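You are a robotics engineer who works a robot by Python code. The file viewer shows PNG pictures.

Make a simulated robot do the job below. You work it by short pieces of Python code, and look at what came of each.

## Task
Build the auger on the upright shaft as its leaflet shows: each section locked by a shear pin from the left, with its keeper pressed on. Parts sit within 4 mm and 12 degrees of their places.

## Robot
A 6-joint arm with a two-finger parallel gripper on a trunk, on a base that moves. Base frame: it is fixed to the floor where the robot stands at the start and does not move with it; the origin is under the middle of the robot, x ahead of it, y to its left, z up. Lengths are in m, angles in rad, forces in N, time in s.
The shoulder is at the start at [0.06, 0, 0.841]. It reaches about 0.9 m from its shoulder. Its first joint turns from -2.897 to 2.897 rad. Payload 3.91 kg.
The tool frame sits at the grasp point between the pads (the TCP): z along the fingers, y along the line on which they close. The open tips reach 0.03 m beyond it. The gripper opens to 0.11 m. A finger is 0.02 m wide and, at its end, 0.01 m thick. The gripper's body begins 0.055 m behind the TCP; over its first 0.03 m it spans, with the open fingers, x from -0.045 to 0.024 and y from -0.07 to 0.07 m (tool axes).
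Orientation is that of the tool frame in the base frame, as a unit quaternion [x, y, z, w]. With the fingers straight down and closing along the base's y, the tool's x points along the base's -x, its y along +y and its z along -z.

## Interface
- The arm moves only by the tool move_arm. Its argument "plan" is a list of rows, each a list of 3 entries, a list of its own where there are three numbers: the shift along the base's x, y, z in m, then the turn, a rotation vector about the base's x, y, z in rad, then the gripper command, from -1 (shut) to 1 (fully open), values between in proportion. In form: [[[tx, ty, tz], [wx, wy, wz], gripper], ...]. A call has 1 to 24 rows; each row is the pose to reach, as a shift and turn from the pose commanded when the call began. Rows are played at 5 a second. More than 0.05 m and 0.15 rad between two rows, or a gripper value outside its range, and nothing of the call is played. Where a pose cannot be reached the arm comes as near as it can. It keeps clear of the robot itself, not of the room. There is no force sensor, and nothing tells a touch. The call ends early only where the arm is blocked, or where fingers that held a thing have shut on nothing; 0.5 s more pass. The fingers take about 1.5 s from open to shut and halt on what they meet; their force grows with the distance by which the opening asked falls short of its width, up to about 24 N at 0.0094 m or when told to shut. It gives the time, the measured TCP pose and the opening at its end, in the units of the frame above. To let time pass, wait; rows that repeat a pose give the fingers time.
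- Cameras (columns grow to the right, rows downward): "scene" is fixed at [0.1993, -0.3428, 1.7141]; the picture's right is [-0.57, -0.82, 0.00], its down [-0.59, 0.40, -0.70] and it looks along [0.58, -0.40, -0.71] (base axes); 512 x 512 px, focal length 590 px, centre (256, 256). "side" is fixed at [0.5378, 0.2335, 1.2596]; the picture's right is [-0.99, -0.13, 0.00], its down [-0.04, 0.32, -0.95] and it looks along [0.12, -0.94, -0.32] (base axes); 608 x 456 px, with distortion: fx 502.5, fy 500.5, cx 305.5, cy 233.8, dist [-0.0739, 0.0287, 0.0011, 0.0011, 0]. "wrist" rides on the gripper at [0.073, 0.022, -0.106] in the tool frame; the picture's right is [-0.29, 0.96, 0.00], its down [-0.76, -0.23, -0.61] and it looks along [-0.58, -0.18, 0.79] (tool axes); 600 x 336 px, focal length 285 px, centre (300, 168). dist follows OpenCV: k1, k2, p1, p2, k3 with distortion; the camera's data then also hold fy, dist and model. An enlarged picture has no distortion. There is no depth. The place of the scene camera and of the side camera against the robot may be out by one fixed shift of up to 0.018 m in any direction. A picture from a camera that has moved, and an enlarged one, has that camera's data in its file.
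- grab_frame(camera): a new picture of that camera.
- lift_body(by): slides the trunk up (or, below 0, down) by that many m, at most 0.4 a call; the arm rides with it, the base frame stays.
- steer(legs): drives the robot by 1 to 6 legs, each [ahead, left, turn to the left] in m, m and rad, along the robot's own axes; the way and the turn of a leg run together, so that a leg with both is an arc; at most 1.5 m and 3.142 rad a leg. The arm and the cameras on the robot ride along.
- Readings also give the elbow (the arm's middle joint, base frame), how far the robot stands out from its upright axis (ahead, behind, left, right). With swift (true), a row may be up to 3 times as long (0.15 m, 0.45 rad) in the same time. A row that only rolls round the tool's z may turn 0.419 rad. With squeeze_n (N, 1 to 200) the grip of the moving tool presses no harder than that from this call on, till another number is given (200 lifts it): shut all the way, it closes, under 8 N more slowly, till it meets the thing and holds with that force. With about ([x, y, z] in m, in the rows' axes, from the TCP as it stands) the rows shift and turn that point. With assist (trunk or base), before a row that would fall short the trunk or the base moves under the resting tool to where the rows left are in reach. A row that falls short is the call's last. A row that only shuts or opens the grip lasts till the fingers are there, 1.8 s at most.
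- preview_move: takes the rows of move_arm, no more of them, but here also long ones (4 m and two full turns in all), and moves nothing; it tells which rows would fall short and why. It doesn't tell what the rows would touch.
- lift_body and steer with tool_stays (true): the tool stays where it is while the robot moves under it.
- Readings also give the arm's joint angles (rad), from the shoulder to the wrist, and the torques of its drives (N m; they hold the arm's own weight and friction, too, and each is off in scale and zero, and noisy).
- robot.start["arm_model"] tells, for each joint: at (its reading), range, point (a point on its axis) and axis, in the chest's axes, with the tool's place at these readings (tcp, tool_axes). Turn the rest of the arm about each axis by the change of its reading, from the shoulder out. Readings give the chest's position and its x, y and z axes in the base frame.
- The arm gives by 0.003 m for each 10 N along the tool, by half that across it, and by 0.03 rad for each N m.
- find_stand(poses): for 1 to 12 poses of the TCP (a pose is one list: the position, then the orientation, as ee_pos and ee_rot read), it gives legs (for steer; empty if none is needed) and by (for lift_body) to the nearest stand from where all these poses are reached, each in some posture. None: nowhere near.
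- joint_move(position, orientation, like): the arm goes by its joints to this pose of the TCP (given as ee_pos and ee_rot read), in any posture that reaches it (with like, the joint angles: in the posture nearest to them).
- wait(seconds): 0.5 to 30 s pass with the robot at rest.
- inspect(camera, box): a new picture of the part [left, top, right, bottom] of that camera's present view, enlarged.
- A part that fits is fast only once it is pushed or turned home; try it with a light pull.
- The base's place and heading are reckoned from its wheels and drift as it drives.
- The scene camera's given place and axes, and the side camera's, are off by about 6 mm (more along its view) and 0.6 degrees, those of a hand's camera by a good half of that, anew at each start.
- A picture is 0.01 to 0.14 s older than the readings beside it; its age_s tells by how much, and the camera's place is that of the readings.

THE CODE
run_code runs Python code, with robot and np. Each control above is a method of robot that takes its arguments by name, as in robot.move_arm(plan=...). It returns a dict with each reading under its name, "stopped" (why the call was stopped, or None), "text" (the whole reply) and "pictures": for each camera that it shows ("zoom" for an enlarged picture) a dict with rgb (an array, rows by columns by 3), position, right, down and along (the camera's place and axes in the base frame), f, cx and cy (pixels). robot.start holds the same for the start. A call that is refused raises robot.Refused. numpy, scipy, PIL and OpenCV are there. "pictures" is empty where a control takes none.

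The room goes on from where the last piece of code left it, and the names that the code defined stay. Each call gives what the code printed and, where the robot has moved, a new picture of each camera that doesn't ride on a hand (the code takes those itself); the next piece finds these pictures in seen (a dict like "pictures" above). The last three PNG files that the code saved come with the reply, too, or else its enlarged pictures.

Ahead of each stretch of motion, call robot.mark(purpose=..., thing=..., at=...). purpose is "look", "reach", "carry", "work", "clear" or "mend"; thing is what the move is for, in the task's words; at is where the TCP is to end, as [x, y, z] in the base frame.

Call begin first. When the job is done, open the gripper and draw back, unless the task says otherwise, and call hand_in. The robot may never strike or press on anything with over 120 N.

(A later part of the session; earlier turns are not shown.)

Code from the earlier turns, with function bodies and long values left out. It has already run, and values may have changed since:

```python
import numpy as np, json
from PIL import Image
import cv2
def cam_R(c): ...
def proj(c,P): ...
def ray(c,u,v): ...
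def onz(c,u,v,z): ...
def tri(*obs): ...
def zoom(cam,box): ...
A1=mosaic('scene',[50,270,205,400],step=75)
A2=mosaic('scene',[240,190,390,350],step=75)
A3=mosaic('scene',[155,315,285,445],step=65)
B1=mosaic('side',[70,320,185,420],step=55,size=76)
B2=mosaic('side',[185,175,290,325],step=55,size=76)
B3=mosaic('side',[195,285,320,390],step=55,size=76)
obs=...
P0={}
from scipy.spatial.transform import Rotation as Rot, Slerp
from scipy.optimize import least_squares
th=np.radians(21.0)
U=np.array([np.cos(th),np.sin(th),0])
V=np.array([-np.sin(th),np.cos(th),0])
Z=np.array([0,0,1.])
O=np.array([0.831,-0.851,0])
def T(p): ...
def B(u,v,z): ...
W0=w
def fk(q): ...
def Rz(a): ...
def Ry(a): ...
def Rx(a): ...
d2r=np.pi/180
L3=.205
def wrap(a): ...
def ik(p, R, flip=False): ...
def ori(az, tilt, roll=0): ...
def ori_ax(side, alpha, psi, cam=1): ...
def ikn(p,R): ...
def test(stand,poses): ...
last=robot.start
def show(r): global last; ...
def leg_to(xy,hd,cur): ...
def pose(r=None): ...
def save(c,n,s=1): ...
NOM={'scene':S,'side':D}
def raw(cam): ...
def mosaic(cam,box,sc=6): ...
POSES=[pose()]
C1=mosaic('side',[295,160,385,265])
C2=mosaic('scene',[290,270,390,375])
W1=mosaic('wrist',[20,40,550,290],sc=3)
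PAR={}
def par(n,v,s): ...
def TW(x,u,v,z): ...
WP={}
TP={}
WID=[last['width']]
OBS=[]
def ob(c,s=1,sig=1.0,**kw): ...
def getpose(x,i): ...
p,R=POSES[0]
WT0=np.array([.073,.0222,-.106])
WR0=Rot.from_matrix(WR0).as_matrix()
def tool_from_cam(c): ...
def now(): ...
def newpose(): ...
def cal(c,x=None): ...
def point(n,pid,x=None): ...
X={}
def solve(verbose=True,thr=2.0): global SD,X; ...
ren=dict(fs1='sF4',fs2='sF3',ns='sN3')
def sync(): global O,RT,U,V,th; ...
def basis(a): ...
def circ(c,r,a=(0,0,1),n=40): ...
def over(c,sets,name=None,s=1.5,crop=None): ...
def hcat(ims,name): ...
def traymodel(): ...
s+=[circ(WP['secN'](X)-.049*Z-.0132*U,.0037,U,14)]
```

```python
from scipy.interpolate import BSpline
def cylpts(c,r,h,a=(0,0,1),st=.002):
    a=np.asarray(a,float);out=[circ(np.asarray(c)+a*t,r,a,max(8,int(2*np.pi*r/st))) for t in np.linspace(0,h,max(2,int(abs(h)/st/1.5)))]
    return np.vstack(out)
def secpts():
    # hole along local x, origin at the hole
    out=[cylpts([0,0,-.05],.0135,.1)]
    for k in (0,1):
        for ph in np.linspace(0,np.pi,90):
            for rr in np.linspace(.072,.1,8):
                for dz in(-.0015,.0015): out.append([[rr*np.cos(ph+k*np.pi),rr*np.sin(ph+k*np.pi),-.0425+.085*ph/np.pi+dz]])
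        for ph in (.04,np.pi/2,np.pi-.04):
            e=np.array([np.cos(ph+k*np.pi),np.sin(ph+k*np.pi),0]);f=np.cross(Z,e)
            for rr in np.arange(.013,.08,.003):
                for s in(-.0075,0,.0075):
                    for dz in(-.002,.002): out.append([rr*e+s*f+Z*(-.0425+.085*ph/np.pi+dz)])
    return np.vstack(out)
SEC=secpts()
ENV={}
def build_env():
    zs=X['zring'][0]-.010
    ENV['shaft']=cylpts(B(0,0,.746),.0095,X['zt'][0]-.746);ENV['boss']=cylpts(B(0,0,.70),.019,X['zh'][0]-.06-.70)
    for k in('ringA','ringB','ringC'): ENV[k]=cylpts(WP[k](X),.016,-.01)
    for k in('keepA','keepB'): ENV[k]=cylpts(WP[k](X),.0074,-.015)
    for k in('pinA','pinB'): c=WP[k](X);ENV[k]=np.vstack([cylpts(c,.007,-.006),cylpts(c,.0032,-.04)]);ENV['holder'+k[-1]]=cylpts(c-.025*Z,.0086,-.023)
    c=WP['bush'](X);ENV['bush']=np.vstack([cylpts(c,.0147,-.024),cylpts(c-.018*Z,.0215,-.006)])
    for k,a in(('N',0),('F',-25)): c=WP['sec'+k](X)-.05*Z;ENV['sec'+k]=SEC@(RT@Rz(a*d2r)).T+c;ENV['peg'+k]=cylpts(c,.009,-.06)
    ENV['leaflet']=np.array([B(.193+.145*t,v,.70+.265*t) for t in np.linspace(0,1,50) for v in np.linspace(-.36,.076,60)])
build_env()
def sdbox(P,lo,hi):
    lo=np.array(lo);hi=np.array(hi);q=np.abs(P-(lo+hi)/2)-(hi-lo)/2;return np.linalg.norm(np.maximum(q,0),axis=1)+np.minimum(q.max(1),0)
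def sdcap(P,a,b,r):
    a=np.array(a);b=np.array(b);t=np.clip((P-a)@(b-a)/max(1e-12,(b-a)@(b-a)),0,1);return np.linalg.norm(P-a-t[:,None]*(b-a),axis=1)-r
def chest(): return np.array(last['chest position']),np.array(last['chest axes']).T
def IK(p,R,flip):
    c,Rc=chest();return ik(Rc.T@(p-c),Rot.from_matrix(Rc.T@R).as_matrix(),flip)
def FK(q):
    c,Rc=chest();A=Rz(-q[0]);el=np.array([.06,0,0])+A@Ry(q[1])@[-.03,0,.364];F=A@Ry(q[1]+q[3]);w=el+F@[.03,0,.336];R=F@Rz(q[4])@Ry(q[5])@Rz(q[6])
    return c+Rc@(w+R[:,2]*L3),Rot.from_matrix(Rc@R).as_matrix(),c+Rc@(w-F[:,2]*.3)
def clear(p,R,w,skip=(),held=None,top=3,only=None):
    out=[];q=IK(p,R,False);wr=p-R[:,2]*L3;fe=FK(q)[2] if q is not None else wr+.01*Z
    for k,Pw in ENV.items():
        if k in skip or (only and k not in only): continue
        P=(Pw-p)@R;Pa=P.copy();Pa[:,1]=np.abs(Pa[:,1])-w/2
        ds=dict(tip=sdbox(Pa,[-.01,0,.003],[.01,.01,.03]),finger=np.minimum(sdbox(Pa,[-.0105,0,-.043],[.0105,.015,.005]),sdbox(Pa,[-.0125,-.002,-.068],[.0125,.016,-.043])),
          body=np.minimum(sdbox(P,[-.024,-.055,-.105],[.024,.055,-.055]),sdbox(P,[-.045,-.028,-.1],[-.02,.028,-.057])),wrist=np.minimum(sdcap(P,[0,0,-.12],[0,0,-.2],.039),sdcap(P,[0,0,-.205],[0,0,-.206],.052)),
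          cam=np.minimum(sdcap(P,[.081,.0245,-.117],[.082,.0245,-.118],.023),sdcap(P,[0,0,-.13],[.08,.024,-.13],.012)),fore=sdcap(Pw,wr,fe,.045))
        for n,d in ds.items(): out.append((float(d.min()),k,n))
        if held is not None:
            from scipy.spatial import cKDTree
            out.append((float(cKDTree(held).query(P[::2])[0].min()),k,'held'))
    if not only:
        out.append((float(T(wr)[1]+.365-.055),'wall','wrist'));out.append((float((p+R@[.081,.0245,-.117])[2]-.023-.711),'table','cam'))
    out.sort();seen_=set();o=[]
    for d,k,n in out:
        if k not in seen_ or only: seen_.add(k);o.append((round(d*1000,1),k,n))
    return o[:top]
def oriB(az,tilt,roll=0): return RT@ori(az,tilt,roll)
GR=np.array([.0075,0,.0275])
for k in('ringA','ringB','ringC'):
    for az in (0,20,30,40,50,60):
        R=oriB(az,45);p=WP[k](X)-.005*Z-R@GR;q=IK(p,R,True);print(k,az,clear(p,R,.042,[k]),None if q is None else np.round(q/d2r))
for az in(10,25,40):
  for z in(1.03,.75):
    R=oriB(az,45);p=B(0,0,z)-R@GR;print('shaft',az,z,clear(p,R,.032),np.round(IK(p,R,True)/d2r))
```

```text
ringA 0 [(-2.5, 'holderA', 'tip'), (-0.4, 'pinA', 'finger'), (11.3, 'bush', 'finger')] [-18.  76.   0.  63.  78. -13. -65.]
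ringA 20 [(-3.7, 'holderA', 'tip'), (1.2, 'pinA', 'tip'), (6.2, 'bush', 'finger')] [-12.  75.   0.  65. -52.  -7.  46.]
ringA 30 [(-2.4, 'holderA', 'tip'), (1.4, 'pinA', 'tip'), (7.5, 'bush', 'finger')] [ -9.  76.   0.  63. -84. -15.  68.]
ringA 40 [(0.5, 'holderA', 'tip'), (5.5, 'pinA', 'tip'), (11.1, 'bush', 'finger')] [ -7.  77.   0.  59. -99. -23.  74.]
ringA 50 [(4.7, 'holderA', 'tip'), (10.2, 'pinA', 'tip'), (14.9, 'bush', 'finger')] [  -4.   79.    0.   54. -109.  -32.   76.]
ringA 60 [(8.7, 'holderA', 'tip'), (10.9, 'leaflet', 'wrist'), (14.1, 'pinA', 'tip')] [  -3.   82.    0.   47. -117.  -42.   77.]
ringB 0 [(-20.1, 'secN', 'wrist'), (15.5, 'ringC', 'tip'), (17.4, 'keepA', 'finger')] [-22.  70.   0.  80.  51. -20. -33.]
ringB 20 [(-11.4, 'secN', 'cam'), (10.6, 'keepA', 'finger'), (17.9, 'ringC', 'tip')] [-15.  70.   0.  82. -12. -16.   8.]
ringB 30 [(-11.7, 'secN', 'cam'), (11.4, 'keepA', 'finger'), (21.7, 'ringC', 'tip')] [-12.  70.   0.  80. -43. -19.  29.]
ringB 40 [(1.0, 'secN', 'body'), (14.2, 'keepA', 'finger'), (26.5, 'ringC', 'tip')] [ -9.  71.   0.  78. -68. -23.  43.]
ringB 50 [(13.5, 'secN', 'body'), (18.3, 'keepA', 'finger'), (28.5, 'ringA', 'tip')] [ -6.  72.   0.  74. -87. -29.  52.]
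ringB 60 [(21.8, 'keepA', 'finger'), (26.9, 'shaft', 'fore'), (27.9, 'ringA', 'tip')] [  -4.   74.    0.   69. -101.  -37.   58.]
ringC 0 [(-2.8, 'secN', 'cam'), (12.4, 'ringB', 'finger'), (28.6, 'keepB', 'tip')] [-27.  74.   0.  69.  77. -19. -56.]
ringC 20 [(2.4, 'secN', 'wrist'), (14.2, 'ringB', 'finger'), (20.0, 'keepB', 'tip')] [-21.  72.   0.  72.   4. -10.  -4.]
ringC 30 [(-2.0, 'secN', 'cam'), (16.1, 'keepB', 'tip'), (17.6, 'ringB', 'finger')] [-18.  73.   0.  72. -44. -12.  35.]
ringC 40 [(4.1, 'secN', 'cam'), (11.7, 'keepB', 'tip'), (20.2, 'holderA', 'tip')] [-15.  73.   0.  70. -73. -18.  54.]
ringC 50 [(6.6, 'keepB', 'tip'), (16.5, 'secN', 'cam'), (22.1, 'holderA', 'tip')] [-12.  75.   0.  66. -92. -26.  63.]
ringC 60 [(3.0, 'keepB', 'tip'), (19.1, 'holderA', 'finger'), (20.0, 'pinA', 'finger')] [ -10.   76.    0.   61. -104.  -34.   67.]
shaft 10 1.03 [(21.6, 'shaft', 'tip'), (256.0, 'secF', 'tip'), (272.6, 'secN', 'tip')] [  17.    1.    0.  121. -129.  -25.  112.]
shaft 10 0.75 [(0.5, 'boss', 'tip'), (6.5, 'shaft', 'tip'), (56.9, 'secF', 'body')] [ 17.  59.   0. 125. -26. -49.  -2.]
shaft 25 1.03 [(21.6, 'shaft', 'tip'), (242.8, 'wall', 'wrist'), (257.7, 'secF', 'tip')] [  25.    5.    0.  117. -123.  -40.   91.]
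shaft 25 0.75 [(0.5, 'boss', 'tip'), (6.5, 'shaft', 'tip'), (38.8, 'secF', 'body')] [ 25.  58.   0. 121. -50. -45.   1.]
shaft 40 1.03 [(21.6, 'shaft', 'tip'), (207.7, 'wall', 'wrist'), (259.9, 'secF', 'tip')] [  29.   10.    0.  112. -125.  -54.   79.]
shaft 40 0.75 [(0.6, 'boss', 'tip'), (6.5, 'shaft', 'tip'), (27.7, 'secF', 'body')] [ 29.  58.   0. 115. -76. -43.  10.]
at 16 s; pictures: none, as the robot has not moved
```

```python
def g_of(w): return float(np.clip(2*w/.11-1,-1,1))
def rv(Ra,Rb): return Rot.from_matrix(Rb@Ra.T).as_rotvec()
def bspl(C,n=200):
    C=np.array(C);m=len(C);k=min(3,m-1);t=np.r_[np.zeros(k),np.linspace(0,1,m-k+1),np.ones(k)];return BSpline(t,C,k)(np.linspace(0,1,n))
def jpath(vias,start=None,q0_=None):
    # B-spline in joint space; vias are (p,R,flip) or joint arrays; ends exactly at first and last
    p,R=start or now(); qn=np.array(last['joint angles']) if q0_ is None else q0_
    qs=[min((IK(p,R,f) for f in(0,1)),key=lambda q:np.abs(q-qn).sum())]+[IK(*v) if isinstance(v,tuple) else v for v in vias]
    Q=bspl(qs);return [FK(q)[:2] for q in Q]
def cpath(vias,start=None):
    ps=[start or now()]+list(vias);P=bspl([v[0] for v in ps]);Qs=[Rot.from_matrix(v[1]).as_quat() for v in ps]
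    for i in range(1,len(Qs)):
        if Qs[i]@Qs[i-1]<0: Qs[i]=-Qs[i]
    return list(zip(P,Rot.from_quat(bspl(Qs)).as_matrix()))
def sample(path,v=.04,wv=.125,ease=(2.,2.5),nmin=1):
    d=[0]+[max(np.linalg.norm(b[0]-a[0])/v,np.linalg.norm(rv(a[1],b[1]))/wv,1e-9) for a,b in zip(path[:-1],path[1:])];s=np.cumsum(d)
    n=nmin
    while True:
        i=np.arange(n);sp=np.minimum(1,np.minimum((i+.8)/ease[0],(n-i-.4)/ease[1]))
        if sp.sum()>=s[-1]: break
        n+=1
    tt=np.minimum(np.cumsum(sp)/sp.sum()*s[-1],s[-1]);P=np.array([a[0] for a in path]);sl=Slerp(s,Rot.from_matrix(np.array([a[1] for a in path])))
    return [(np.array([np.interp(t,s,P[:,j]) for j in range(3)]),sl(t).as_matrix()) for t in tt]
GRIP=1.0
def rows(ps,g=None,start=None):
    p0,R0=start or now();g=GRIP if g is None else g;gs=np.interp(np.linspace(0,1,len(ps)+1)[1:],np.linspace(0,1,len(g)),g) if np.ndim(g) else [g]*len(ps)
    return [[(p-p0).tolist(),rv(R0,R).tolist(),float(gg)] for (p,R),gg in zip(ps,gs)]
def report(ps,w,skip=(),held=None):
    qn=np.array(last['joint angles'])
    for p,R in ps:
        c=[q for q in(IK(p,R,0),IK(p,R,1)) if q is not None]
        if c: qn=min(c,key=lambda q:np.abs(q-qn).sum())
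        print(np.round(T(p),3),np.round(qn/d2r).astype(int) if c else None,clear(p,R,w,skip,held,2))
def go(pl,**kw):
    global GRIP
    r=robot.move_arm(plan=pl,**kw);GRIP=pl[-1][2];show(r)
    extra=[l for l in r['text'].split('\n') if l.split(':')[0] not in r]
    if extra: print(extra)
    return r
def err(p,R):
    a,b=now();print('err mm (u,v,z)',RT.T@(a-p)*1000,'deg',RT.T@rv(R,b)/d2r)
Rg=oriB(52,45);pg=WP['ringB'](X)-.005*Z-Rg@GR;pre=pg+.05*Z-.01*Rg[:,2]
ps=sample(jpath([(B(.02,.15,.96),oriB(14,42),0),(B(.18,.19,.87),oriB(45,48),1),(pre,Rg,1)]))
report(ps,.08);pl=rows(ps,[1,1,g_of(.05),g_of(.05)]);print(len(pl));print(robot.preview_move(plan=pl))
```

```text
[-0.155  0.12   0.923] [-20  12   0 127  -4  40  25] [(107.7, 'secN', 'tip'), (136.1, 'shaft', 'body')]
[-0.136  0.105  0.925] [-20  13   0 127 -13  38  33] [(111.8, 'secN', 'tip'), (118.5, 'shaft', 'body')]
[-0.113  0.091  0.929] [-19  13   0 126 -24  35  42] [(97.5, 'shaft', 'tip'), (121.0, 'secN', 'tip')]
[-0.086  0.081  0.935] [-19  14   0 125 -35  32  51] [(67.1, 'shaft', 'tip'), (128.9, 'secN', 'tip')]
[-0.056  0.078  0.943] [-18  15   0 124 -47  29  61] [(36.4, 'shaft', 'tip'), (133.7, 'secN', 'tip')]
[-0.025  0.081  0.951] [-18  17   0 123 -60  25  71] [(17.5, 'shaft', 'tip'), (130.0, 'secN', 'tip')]
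[0.006 0.093 0.957] [-17  19   0 121 -73  20  82] [(27.7, 'shaft', 'finger'), (127.8, 'secN', 'tip')]
[0.035 0.111 0.957] [-15  22   0 118 -87  14  91] [(47.2, 'shaft', 'finger'), (124.3, 'secN', 'tip')]
[0.059 0.13  0.949] [-14  26   0 115 -97   7  97] [(59.1, 'shaft', 'body'), (110.7, 'secN', 'tip')]
[0.078 0.146 0.935] [ -13   30    0  110 -105    1   99] [(65.1, 'shaft', 'body'), (93.0, 'secN', 'tip')]
[0.095 0.159 0.917] [ -11   35    0  106 -109   -6   98] [(74.2, 'secN', 'tip'), (78.0, 'shaft', 'body')]
[0.113 0.17  0.896] [ -10   40    0  101 -109  -12   94] [(54.2, 'secN', 'tip'), (63.1, 'shaft', 'wrist')]
[0.134 0.18  0.874] [  -8   46    0   95 -107  -18   86] [(35.5, 'secN', 'tip'), (53.1, 'shaft', 'wrist')]
[0.158 0.19  0.852] [  -7   52    0   89 -103  -24   76] [(33.9, 'secN', 'tip'), (53.6, 'shaft', 'fore')]
[0.183 0.198 0.827] [ -6  58   0  83 -98 -29  65] [(36.1, 'secN', 'finger'), (46.2, 'shaft', 'fore')]
[0.195 0.202 0.807] [ -5  63   0  79 -96 -31  61] [(32.4, 'secN', 'body'), (41.9, 'shaft', 'fore')]
[0.197 0.204 0.798] [ -5  64   0  78 -96 -31  60] [(28.5, 'secN', 'body'), (40.9, 'shaft', 'fore')]
17
{'stopped': None, 'text': 'every row is in reach', 'every row is in reach': '', 'pictures': {}}
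at 16 s; pictures: scene, side
```

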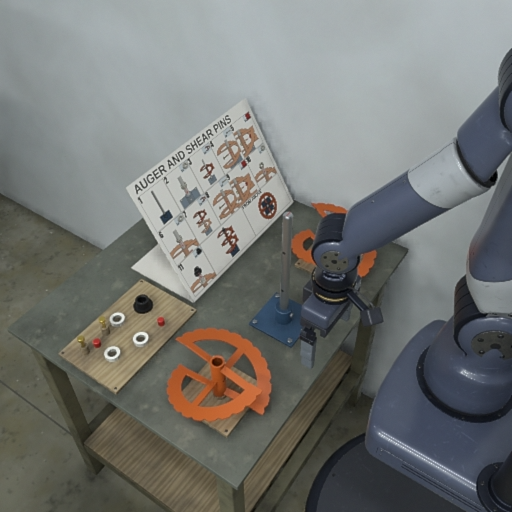

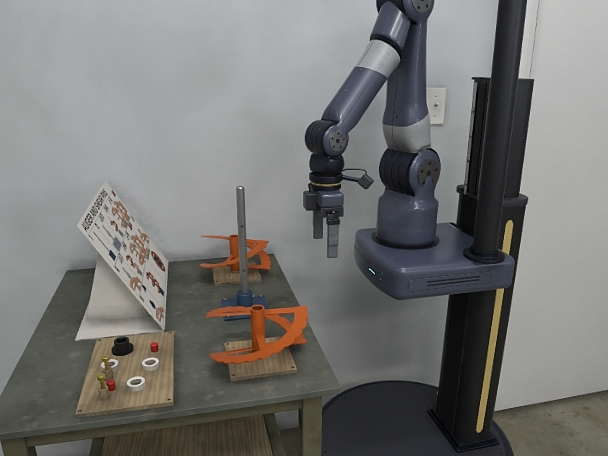

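```python
def J(a,b,c,d,e,f): return np.array([a,b,0,c,d,e,f])*d2r
ps=sample(jpath([J(-20,20,119,-15,8,22),J(-13,48,88,-70,-12,58),(pre,Rg,1)]))
report(ps,.09);pl=rows(ps,[1,.6,g_of(.046),g_of(.046)]);print(len(pl));print(robot.preview_move(plan=pl)['text'])
```

```text
[-0.149  0.129  0.923] [-20  13   0 127  -1  39  21] [(99.4, 'secN', 'tip'), (137.4, 'shaft', 'body')]
[-0.118  0.134  0.923] [-20  14   0 125  -5  33  22] [(91.5, 'secN', 'tip'), (118.3, 'shaft', 'body')]
[-0.081  0.139  0.926] [-20  17   0 122  -9  28  24] [(87.8, 'secN', 'tip'), (94.3, 'shaft', 'finger')]
[-0.045  0.145  0.928] [-19  19   0 120 -14  22  26] [(81.3, 'shaft', 'finger'), (87.8, 'secN', 'tip')]
[-0.008  0.152  0.932] [-19  22   0 117 -19  17  28] [(82.0, 'secN', 'tip'), (82.1, 'shaft', 'finger')]
[0.028 0.16  0.934] [-18  25   0 113 -26  12  31] [(84.2, 'shaft', 'finger'), (85.3, 'secN', 'tip')]
[0.064 0.17  0.935] [-17  29   0 109 -32   7  34] [(90.7, 'shaft', 'body'), (92.1, 'secN', 'tip')]
[0.099 0.18  0.934] [-16  33   0 105 -40   2  38] [(90.7, 'secN', 'tip'), (100.7, 'shaft', 'body')]
[0.134 0.192 0.928] [-15  38   0 100 -49  -3  43] [(91.0, 'secN', 'tip'), (101.6, 'shaft', 'wrist')]
[0.166 0.203 0.913] [-13  43   0  95 -60  -9  48] [(91.0, 'shaft', 'wrist'), (94.8, 'secN', 'tip')]
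[0.189 0.211 0.89 ] [-11  49   0  89 -71 -15  53] [(84.2, 'shaft', 'wrist'), (89.4, 'secN', 'finger')]
[0.201 0.213 0.861] [ -9  55   0  85 -81 -21  57] [(64.5, 'secN', 'cam'), (73.0, 'shaft', 'fore')]
[0.203 0.21  0.828] [ -7  60   0  80 -90 -27  59] [(45.0, 'secN', 'cam'), (56.6, 'shaft', 'fore')]
[0.2   0.206 0.806] [ -6  63   0  78 -95 -30  60] [(32.7, 'secN', 'body'), (45.3, 'shaft', 'fore')]
[0.197 0.204 0.798] [ -5  64   0  78 -96 -31  60] [(28.5, 'secN', 'finger'), (40.9, 'shaft', 'fore')]
15
every row is in reach
at 16 s; pictures: scene, side
```

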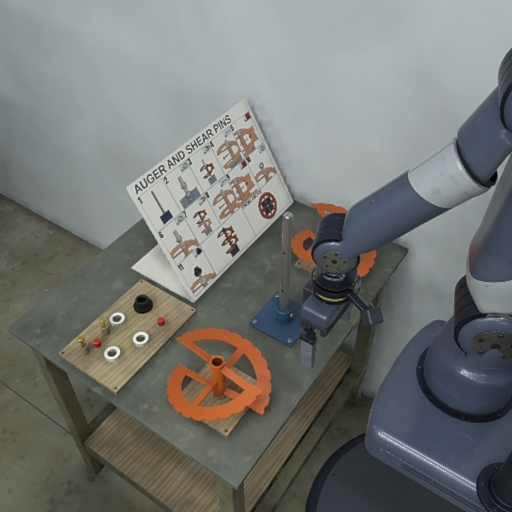

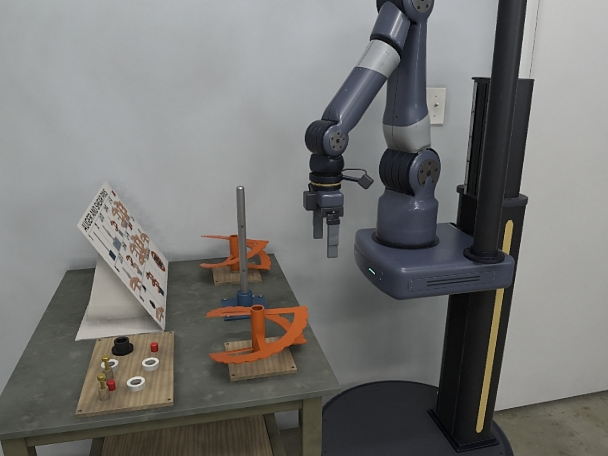

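```python
robot.mark(purpose='reach',thing='first spacer ring',at=pg.tolist())
go(pl);err(pre,Rg);newpose()
def around(cam,Pw,pad=8,sc=6):
    c=raw(cam) if cam=='wrist' else NOM[cam]; c=dict(c,name=cam,pid=len(POSES)-1);c.pop('dist',None);c.pop('fy',None)
    uv=proj(cal(c),Pw);Hh,Ww=c['rgb'].shape[:2];lo=np.maximum(uv.min(0)-pad,0);hi=np.minimum(uv.max(0)+pad,[Ww,Hh])
    return mosaic(cam,[*lo,*hi],sc)
def handbox():
    p,R=POSES[-1];return np.array([p+R@[x,y,z] for x in(-.025,.025) for y in(-.06,.06) for z in(-.08,-.04)]+[p+R@[0,y,.04] for y in(-.03,.03)])
def label(c,names,name=None,s=1.5):
    im=cv2.resize(c['rgb'],None,fx=s,fy=s,interpolation=cv2.INTER_CUBIC);im=(255*(im/255.)**.75).astype(np.uint8);cc=cal(c);o={}
    for n in names:
        Pw=point(n,c['pid'])
        if (Pw-cc['position'])@cc['along']<0: continue
        u,v=proj(cc,Pw)[0]*s
        if 0<u<im.shape[1] and 0<v<im.shape[0]: o[n]=(round(u),round(v));cv2.circle(im,(int(u*16),int(v*16)),16,(0,255,0),-1,cv2.LINE_AA,4)
    print(c['name'],o)
    if name: Image.fromarray(im).save(name+'.png')
    return im
def vis(c):
    p,R=POSES[c['pid']];d=R.T@(cal(c)['position']-p);d/=np.linalg.norm(d);sx='+' if d[0]>0 else '-';sy='+' if d[1]>0 else '-'
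    return [k for k in TP if (k[:2]=='fb' and k[3]==sy) or (k[:2] in('ri','ro') and k[2]==sx) or (k[:2] in('rf','rb') and (k[2]==sx or k[3]==sy)) or k[:3]=='tip']
C1=around('side',handbox());C2=around('scene',handbox());W1=mosaic('wrist',[30,0,560,260],sc=3)
label(C1,vis(C1),'c1',2);label(C2,vis(C2),'c2',2);label(W1,list(WP),'w',1);
```

```text
t 20.0 stopped None pos [0.9403, -0.5904, 0.7966] rot [-0.544, 0.746, 0.227, 0.312] w 0.0457 
 q [ -4.8  64.2   0.   78.3 -94.6 -31.4  58.5] tq [0.14, -18.74, -0.71, -5.6, 0.24, -0.7, 0.28] chest [0.3917, -0.9633, 1.0405] base [0.3892, -0.9611, 0.359]
err mm (u,v,z) [-2.0651 -1.4592 -1.1141] deg [ 0.2528 -0.0861 -0.2097]
side {'fb++': (710, 462), 'rf++': (859, 479), 'rb++': (906, 367), 'tip++': (446, 912), 'tip+-': (219, 848), 'fb-+': (676, 438), 'ri-+': (588, 293), 'ro-+': (693, 317), 'rf-+': (721, 378), 'rb-+': (770, 262), 'tip-+': (380, 876), 'ri--': (340, 237), 'ro--': (240, 215), 'rf--': (176, 253), 'rb--': (228, 143), 'tip--': (150, 812)}
scene {'fb++': (527, 719), 'rf++': (655, 797), 'rb++': (733, 722), 'tip++': (238, 941), 'tip+-': (193, 736), 'fb-+': (475, 700), 'ri-+': (431, 545), 'ro-+': (456, 640), 'rf-+': (436, 718), 'rb-+': (514, 640), 'tip-+': (145, 910), 'ri--': (374, 323), 'ro--': (352, 235), 'rf--': (313, 230), 'rb--': (386, 154), 'tip--': (102, 704)}
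wrist {'ts3': (1187, 105), 'ts4': (816, 333), 'pinA': (703, 420), 'pinB': (856, 421), 'keepA': (478, 30), 'keepB': (789, 307), 'ringA': (551, 280), 'ringB': (759, 115), 'ringC': (890, 220), 'bush': (288, 270)}
at 20 s; pictures: scene, side, c1.png, c2.png, w.png
```

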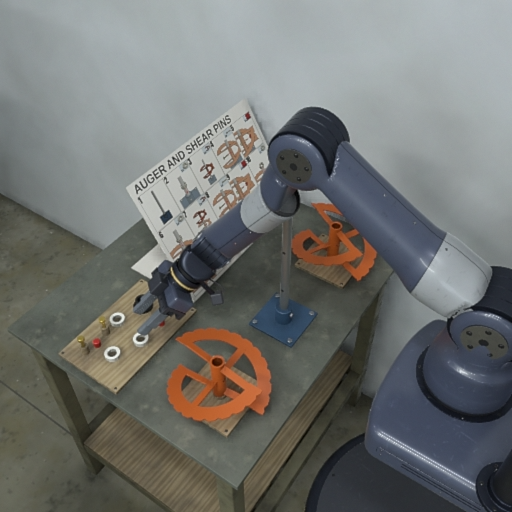

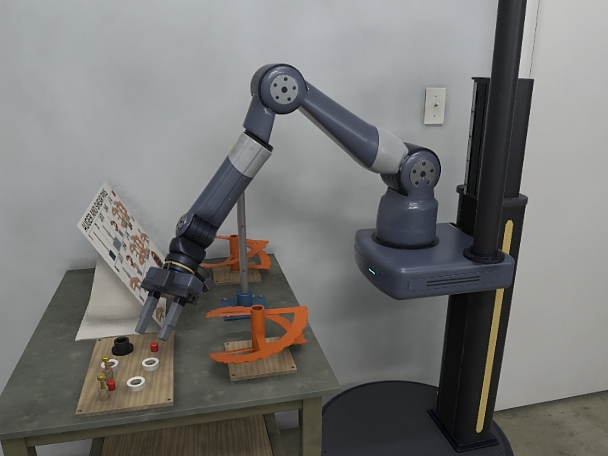

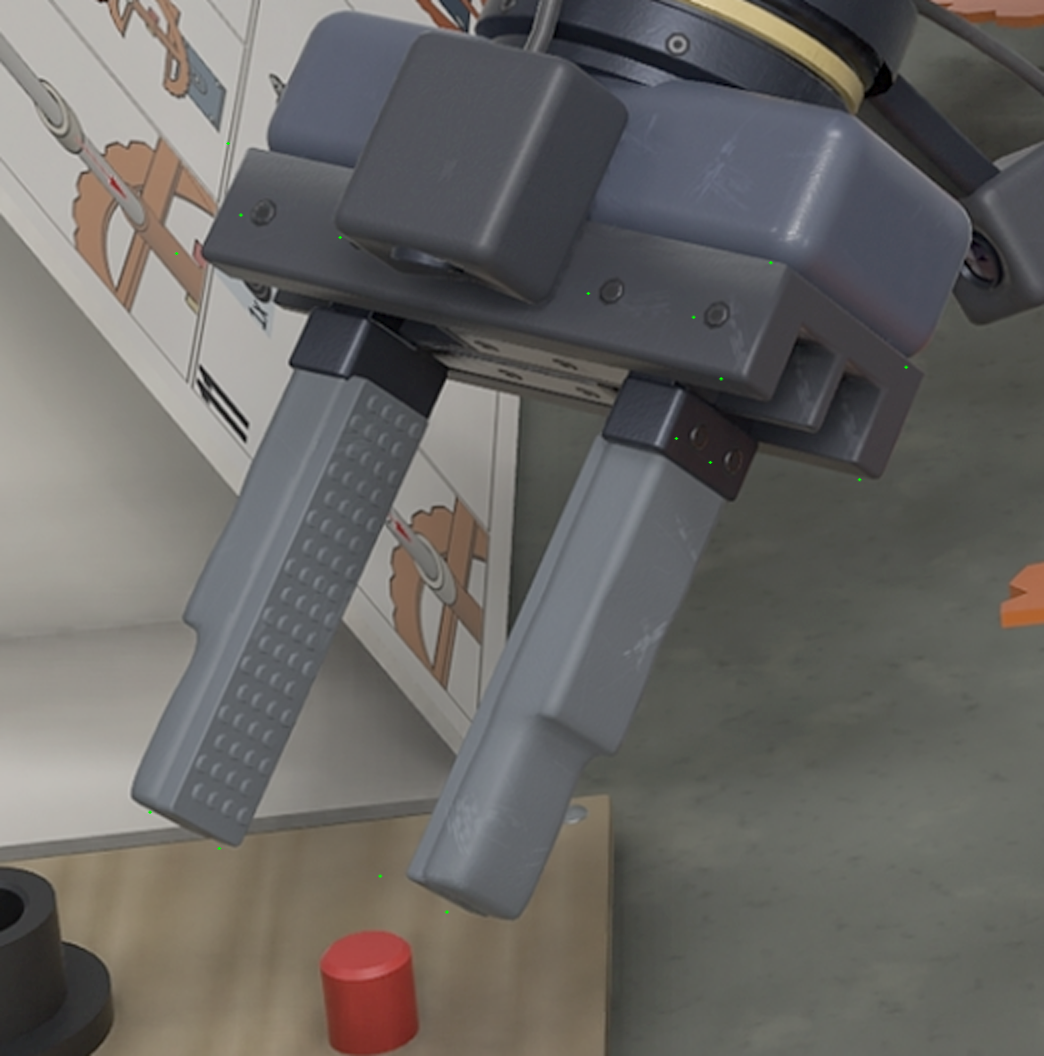

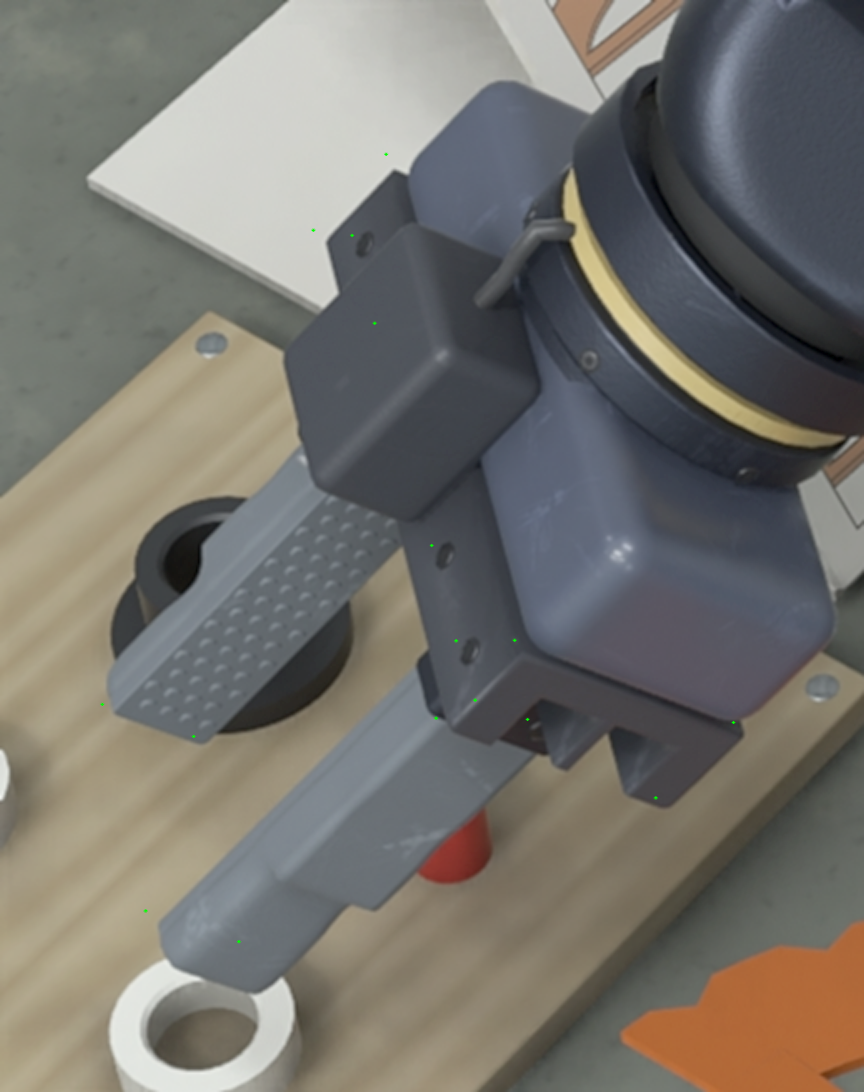

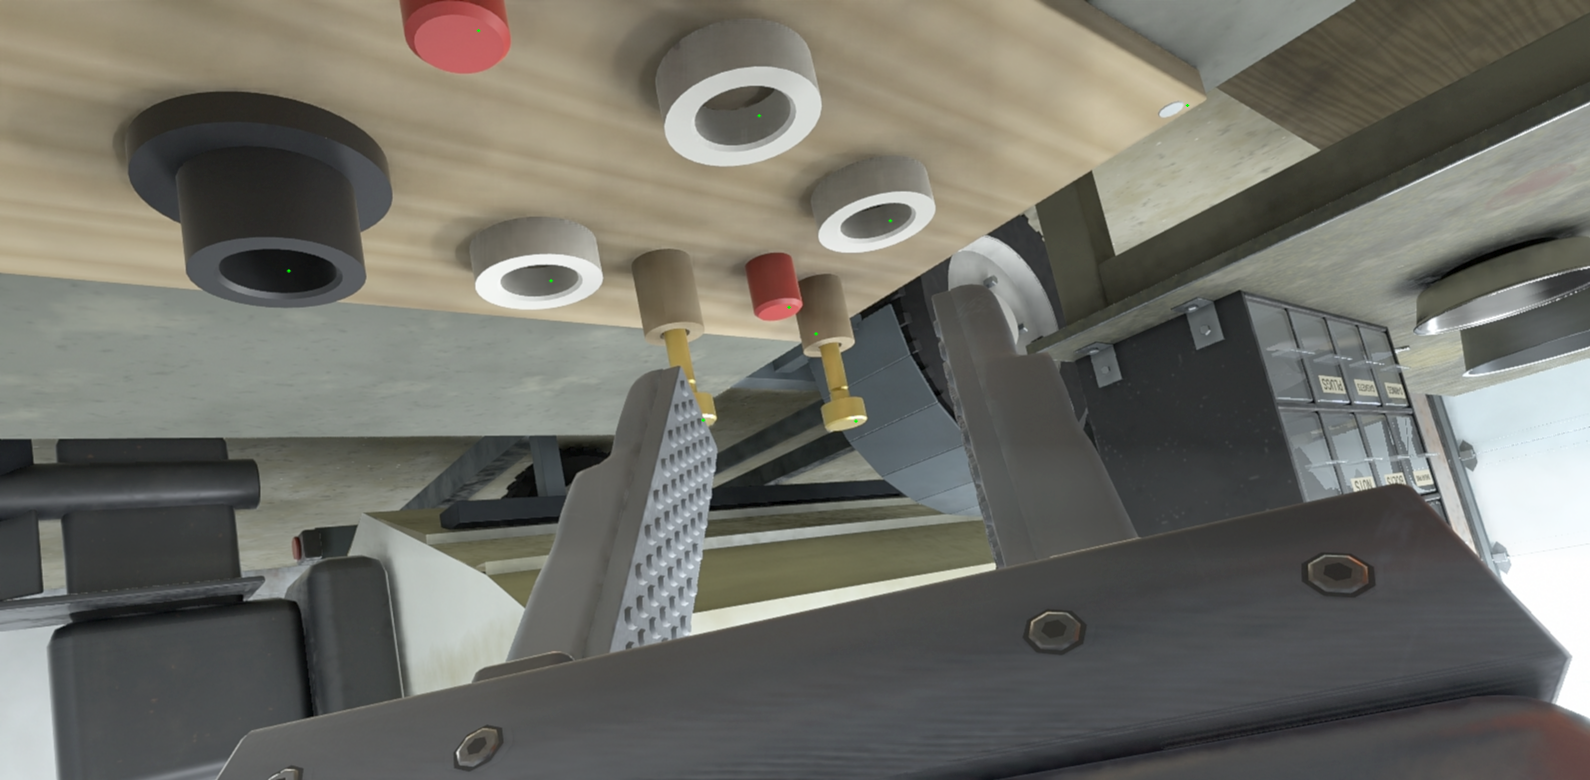

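```python
par('fl',[.0325,-.113,15*d2r],[.005,.01,.3])
for i in range(6): TP[f'fl{i}']=lambda x,w,i=i:np.array([x['fl'][0]*np.cos(x['fl'][2]+i*np.pi/3),x['fl'][0]*np.sin(x['fl'][2]+i*np.pi/3),x['fl'][1]])
p,R=POSES[-1];print(R.T@(tri((cal(C1),678/2,44/2),(cal(C2),590/2,360/2))[0]-p))
def ob(c,s=1,sig=1.0,**kw):
    for n,(u,v) in kw.items(): OBS.append((c,n,(u+.5)/s-.5,(v+.5)/s-.5,sig))
ob(C1,2,**{'fb++':(733,459),'fb-+':(699,435),'ri-+':(611,291),'ro-+':(716,314),'ro--':(262,212)})
ob(C1,2,2,**{'tip+-':(241,846),'tip--':(172,810)})
ob(C2,2,**{'ri-+':(444,555),'ro-+':(469,651),'ro--':(364,244),'ts1':(211,343),'ts2':(822,686)})
ob(C2,2,2,**{'tip+-':(205,745),'tip--':(113,713)})
ob(W1,1,1.2,ts3=(1171,109),pinB=(845,423),keepA=(461,43),keepB=(778,309),ringA=(539,282),ringB=(743,117),ringC=(877,222),bush=(276,271))
solve();sync();build_env()
```

```text
[-0.024   0.0221 -0.1056]
rms 0.5356394728961213
scene_r [ 0.0061 -0.0017 -0.0093] +- [0.0009 0.0007 0.001 ]
side_r [ 0.0007  0.0038 -0.0075] +- [0.0007 0.0007 0.0012]
scene_t [-0.0052  0.0031 -0.0023] +- [0.0055 0.0055 0.0055]
side_t [ 0.0064 -0.0038  0.0032] +- [0.0055 0.0055 0.0055]
shift [ 0.0076 -0.0041  0.0058] +- [0.0055 0.0055 0.0055]
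wrist_r [-0.0012 -0.0014 -0.0043] +- [0.0011 0.0012 0.0012]
wrist_t [ 0.0017 -0.0015 -0.0038] +- [0.0002 0.0002 0.0004]
O [ 0.8292 -0.8492] +- [0.0004 0.0004]
th [0.3562] +- [0.0012]
pb [0.0447 0.71  ] +- [0.0001 0.0006]
zs [0.7095] +- [0.0005]
zt [1.0066] +- [0.0005]
zh [0.8052 0.9148] +- [0.0006 0.0005]
ss [0.0576] +- [0.0001]
sN [-0.0001  0.2287] +- [0.0002 0.0004]
sF [-0.0001 -0.2135] +- [0.0002 0.0005]
zsec [0.8172] +- [0.0005]
tray [0.2509 0.2166 0.075  0.1198] +- [0.0004 0.0005 0.0001 0.0002]
fb [ 0.0054  0.0162 -0.0481] +- [0.0001 0.0002 0.0004]
rs [ 0.0231  0.0251  0.0457 -0.0633] +- [0.0001 0.0001 0.0002 0.0003]
rail [ 0.0226  0.0549 -0.0549 -0.0748] +- [0.0001 0.0002 0.0003 0.0004]
tip [0.0097 0.0297] +- [0.0002 0.0004]
pinA [0.2878 0.249 ] +- [0.0005 0.0006]
pinB [0.288  0.3083] +- [0.0005 0.0006]
keepA [0.2071 0.1641] +- [0.0004 0.0004]
keepB [0.2792 0.2818] +- [0.0005 0.0006]
ringA [0.2896 0.2113] +- [0.0005 0.0005]
ringB [0.212  0.2216] +- [0.0004 0.0005]
ringC [0.235  0.2824] +- [0.0004 0.0006]
bush [0.2722 0.1488] +- [0.0004 0.0005]
zpin [0.7574] +- [0.0005]
zkeep [0.7246] +- [0.0005]
zring [0.7192] +- [0.0005]
zbush [0.7327] +- [0.0005]
pose0 [ 0.0003 -0.0001  0.0002 -0.0003 -0.0005 -0.0005] +- [0.0003 0.0003 0.0003 0.0009 0.0009 0.0009]
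pose1 [-0.0003  0.0001 -0.0002  0.0002 -0.0002 -0.0001] +- [0.0003 0.0003 0.0003 0.0009 0.0009 0.0009]
fl [ 0.0325 -0.113   0.2618] +- [0.005 0.01  0.3  ]
at 20 s; pictures: none, as the robot has not moved
```

```python
par('fl',[.0325,-.1056,17*d2r],[.005,.01,.3])
GR=np.array([.0078,0,.0278])
Rg=oriB(52,45);pg=WP['ringB'](X)-.005*Z-Rg@GR
ps=sample(cpath([(pg+.025*Z,Rg),(pg,Rg)]),v=.02);report(ps,.046,['ringB'])
go(rows(ps));err(pg,Rg)
def grip(w,n=1,**kw): return go([[[0,0,0],[0,0,0],g_of(w)]]*n,**kw)
e=now()[0]-pg
if np.abs(e).max()<.0015: grip(0);err(pg,Rg)
newpose()
def look(Pw,sets=(),name='l',pads=(14,14,45),s=(2.5,2.5,1),cams=('side','scene','wrist')):
    global LK
    LK={};ims=[]
    for cam,pad,ss in zip(('side','scene','wrist'),pads,s):
        if cam not in cams: continue
        LK[cam]=around(cam,Pw,pad);ims.append(over(LK[cam],sets,None,ss))
    hcat(ims,name);print('widths',[i.shape[1]+4 for i in ims])
p,R=now();c=p+R@GR;look(c,[circ(c+.005*Z,.016)])
```

```text
[0.196 0.206 0.79 ] [ -5  65   0  77 -94 -31  58] [(23.8, 'secN', 'body'), (39.4, 'shaft', 'fore')]
[0.199 0.208 0.774] [ -5  68   0  76 -93 -31  57] [(22.0, 'secN', 'body'), (38.8, 'shaft', 'fore')]
[0.202 0.21  0.756] [ -5  70   0  74 -92 -31  56] [(19.9, 'secN', 'body'), (29.6, 'keepA', 'finger')]
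[0.203 0.21  0.744] [ -6  72   0  73 -91 -31  55] [(18.5, 'secN', 'body'), (22.0, 'keepA', 'finger')]
[0.203 0.21  0.739] [ -6  73   0  72 -90 -31  54] [(18.2, 'secN', 'body'), (18.9, 'keepA', 'finger')]
t 21.3 stopped None pos [0.9461, -0.5819, 0.7417] rot [-0.548, 0.745, 0.223, 0.308] w 0.0457 
 q [ -5.5  72.3   0.   72.5 -91.3 -30.7  54.5] tq [0.06, -20.07, -0.71, -5.34, 0.36, -0.66, 0.21] chest [0.3918, -0.9633, 1.0405] base [0.3892, -0.9611, 0.359]
err mm (u,v,z) [-0.0552 -0.5476  1.847 ] deg [-0.4079 -0.0647  0.2665]
widths [424, 424, 544]
at 21 s; pictures: scene, side, l.png
```

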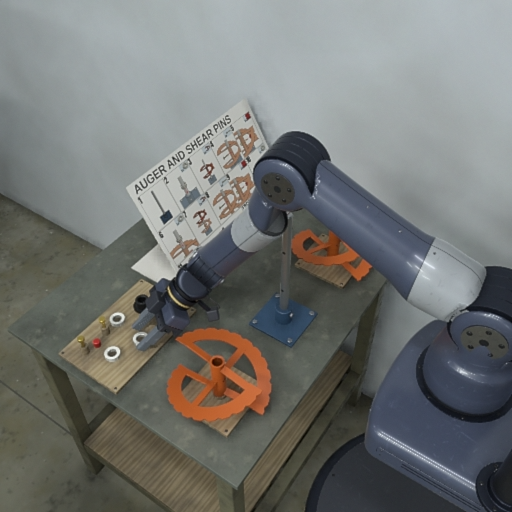

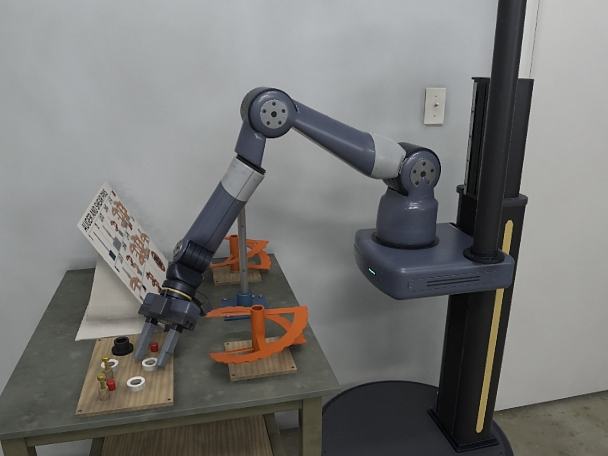

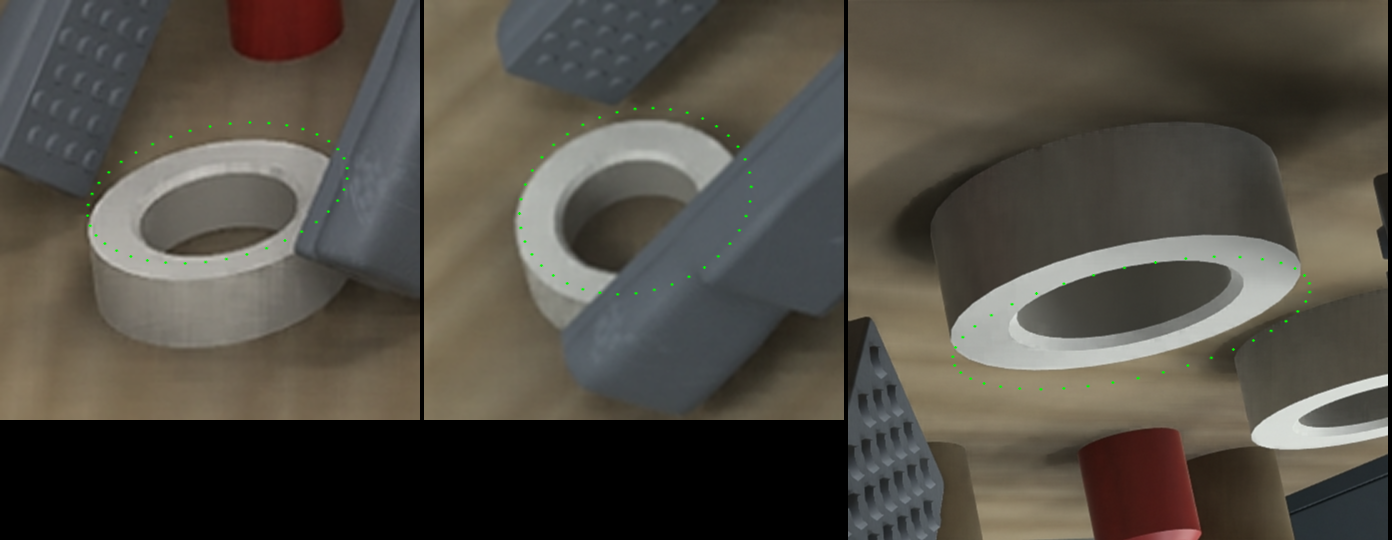

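```python
# keep an estimate of the commanded pose
a,b=now();CMD=[a-np.array([0,0,.0009]),Rot.from_rotvec(RT@np.array([.2,0,-.13])*d2r).as_matrix()@b];LOG=[]
def go(pl,**kw):
    global GRIP
    r=robot.move_arm(plan=pl,**kw);GRIP=pl[-1][2];show(r)
    CMD[0]=CMD[0]+np.array(pl[-1][0]);CMD[1]=Rot.from_rotvec(pl[-1][1]).as_matrix()@CMD[1]
    a,b=now();LOG.append(np.r_[RT.T@(a-CMD[0])*1000,RT.T@rv(CMD[1],b)/d2r]);print(' off cmd',np.round(LOG[-1],2),'reading-cam',np.round(RT.T@(np.array(r['ee_pos'])-a)*1000,1))
    extra=[l for l in r['text'].split('\n') if l.split(':')[0] not in r]
    if extra: print(extra)
    return r
pl=rows([(pg-.0005*Z,CMD[1])],start=CMD);pl.append([pl[0][0],pl[0][1],-1]);go(pl);err(pg,Rg);newpose()
p,R=now();HR=R.T@(WP['ringB'](X)-.005*Z-p);print(HR);HR[1]=0;HA=R.T@Z
look(p+R@HR,[circ(p+R@HR+.005*Z,.016)])
```

```text
t 22.2 stopped None pos [0.9476, -0.5816, 0.7396] rot [-0.549, 0.744, 0.224, 0.306] w 0.0302 
 q [ -5.5  72.6   0.   72.1 -91.8 -30.6  55. ] tq [-0.14, -19.87, -0.55, -5.33, 0.38, -0.68, 0.21] chest [0.3918, -0.9633, 1.0405] base [0.3892, -0.9611, 0.359]
 off cmd [ 1.86 -0.43 -0.51 -0.35  0.14  0.18] reading-cam [-0.9 -0.4  1.2]
err mm (u,v,z) [ 1.8649 -0.4331 -1.0061] deg [-0.5569  0.0729  0.3214]
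[0.0074 0.0018 0.0266]
widths [424, 424, 544]
at 22 s; pictures: scene, side, l.png
```

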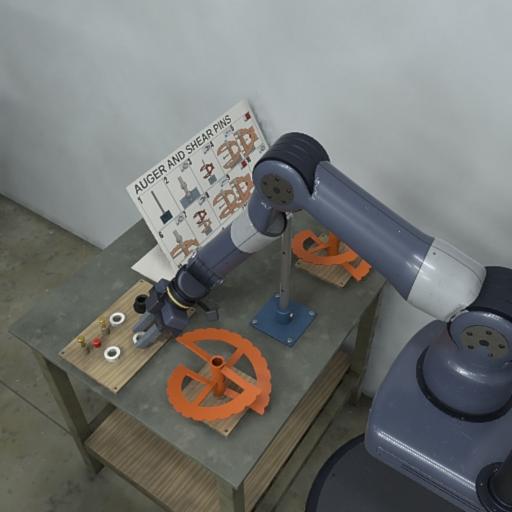

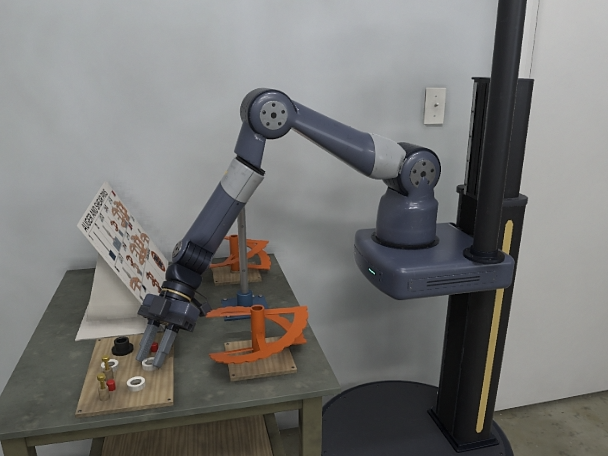

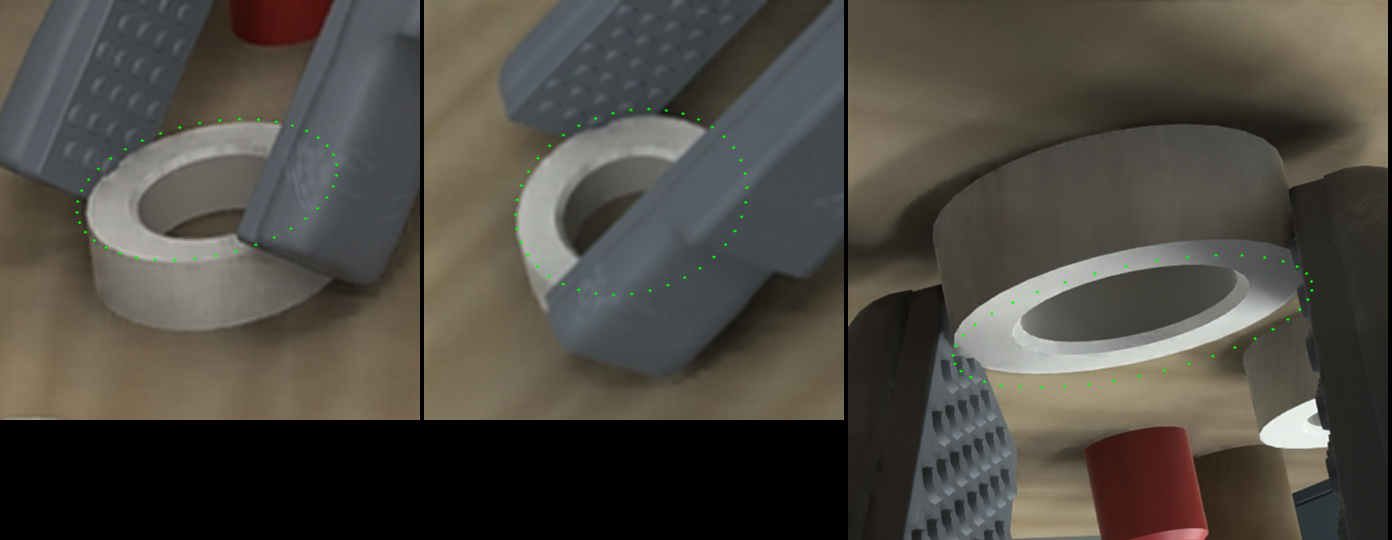

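```python
ees=[[0.6302,-0.7886,0.9239],[0.9403,-0.5904,0.7966],[0.9461,-0.5819,0.7417],last['ee_pos']]
qs=[np.array([-0.347,0.202,0,2.229,-0.007,0.712,0.37]),J(-4.8,64.2,78.3,-94.6,-31.4,58.5),J(-5.5,72.3,72.5,-91.3,-30.7,54.5),np.array(last['joint angles'])]
for e,q,(p,R) in zip(ees,qs,POSES): f=FK(q);print(T(p),(T(e)-T(p))*1000,(T(f[0])-T(p))*1000,rv(R,f[1])/d2r)
C1=around('side',handbox());C2=around('scene',handbox());W1=mosaic('wrist',[30,0,560,200],sc=3)
label(C1,vis(C1),'c1',2);label(C2,vis(C2),'c2',2);label(W1,list(WP),'w',1);
```

```text
[-0.1636  0.1284  0.9233] [-1.8421 -2.1641  0.6201] [-0.7665 -1.3253  0.2006] [-0.0442 -0.1363 -0.0231]
[0.1936 0.2042 0.7968] [ 0.765  -0.3663 -0.1885] [ 0.0413 -0.9385 -0.5847] [ 0.02   -0.0743 -0.0777]
[0.2033 0.2099 0.7413] [-0.5344 -0.0897  0.4407] [-0.2117 -0.2186  0.3465] [0.0609 0.081  0.0368]
[0.2052 0.21   0.7384] [-0.944  -0.4461  1.1938] [-1.0283 -0.5661  1.4037] [ 0.084   0.0637 -0.037 ]
side {'fb++': (669, 456), 'rf++': (854, 478), 'rb++': (900, 364), 'tip++': (410, 906), 'tip+-': (262, 860), 'fb-+': (635, 437), 'ri-+': (585, 306), 'ro-+': (690, 333), 'rf-+': (717, 396), 'rb-+': (766, 278), 'tip-+': (344, 878), 'ri--': (338, 243), 'ro--': (239, 218), 'rf--': (176, 256), 'rb--': (226, 144), 'tip--': (194, 832)}
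scene {'fb++': (492, 663), 'rf++': (626, 772), 'rb++': (700, 700), 'tip++': (220, 870), 'tip+-': (190, 737), 'fb-+': (441, 647), 'ri-+': (406, 535), 'ro-+': (430, 630), 'rf-+': (412, 705), 'rb-+': (486, 631), 'tip-+': (129, 844), 'ri--': (348, 313), 'ro--': (326, 225), 'rf--': (288, 219), 'rb--': (358, 146), 'tip--': (100, 710)}
wrist {'ts3': (1273, 306), 'ts4': (847, 478), 'keepA': (517, 375), 'keepB': (829, 490), 'ringA': (575, 490), 'ringB': (821, 374), 'ringC': (946, 421), 'bush': (286, 554)}
at 22 s; pictures: c1.png, c2.png, w.png
```

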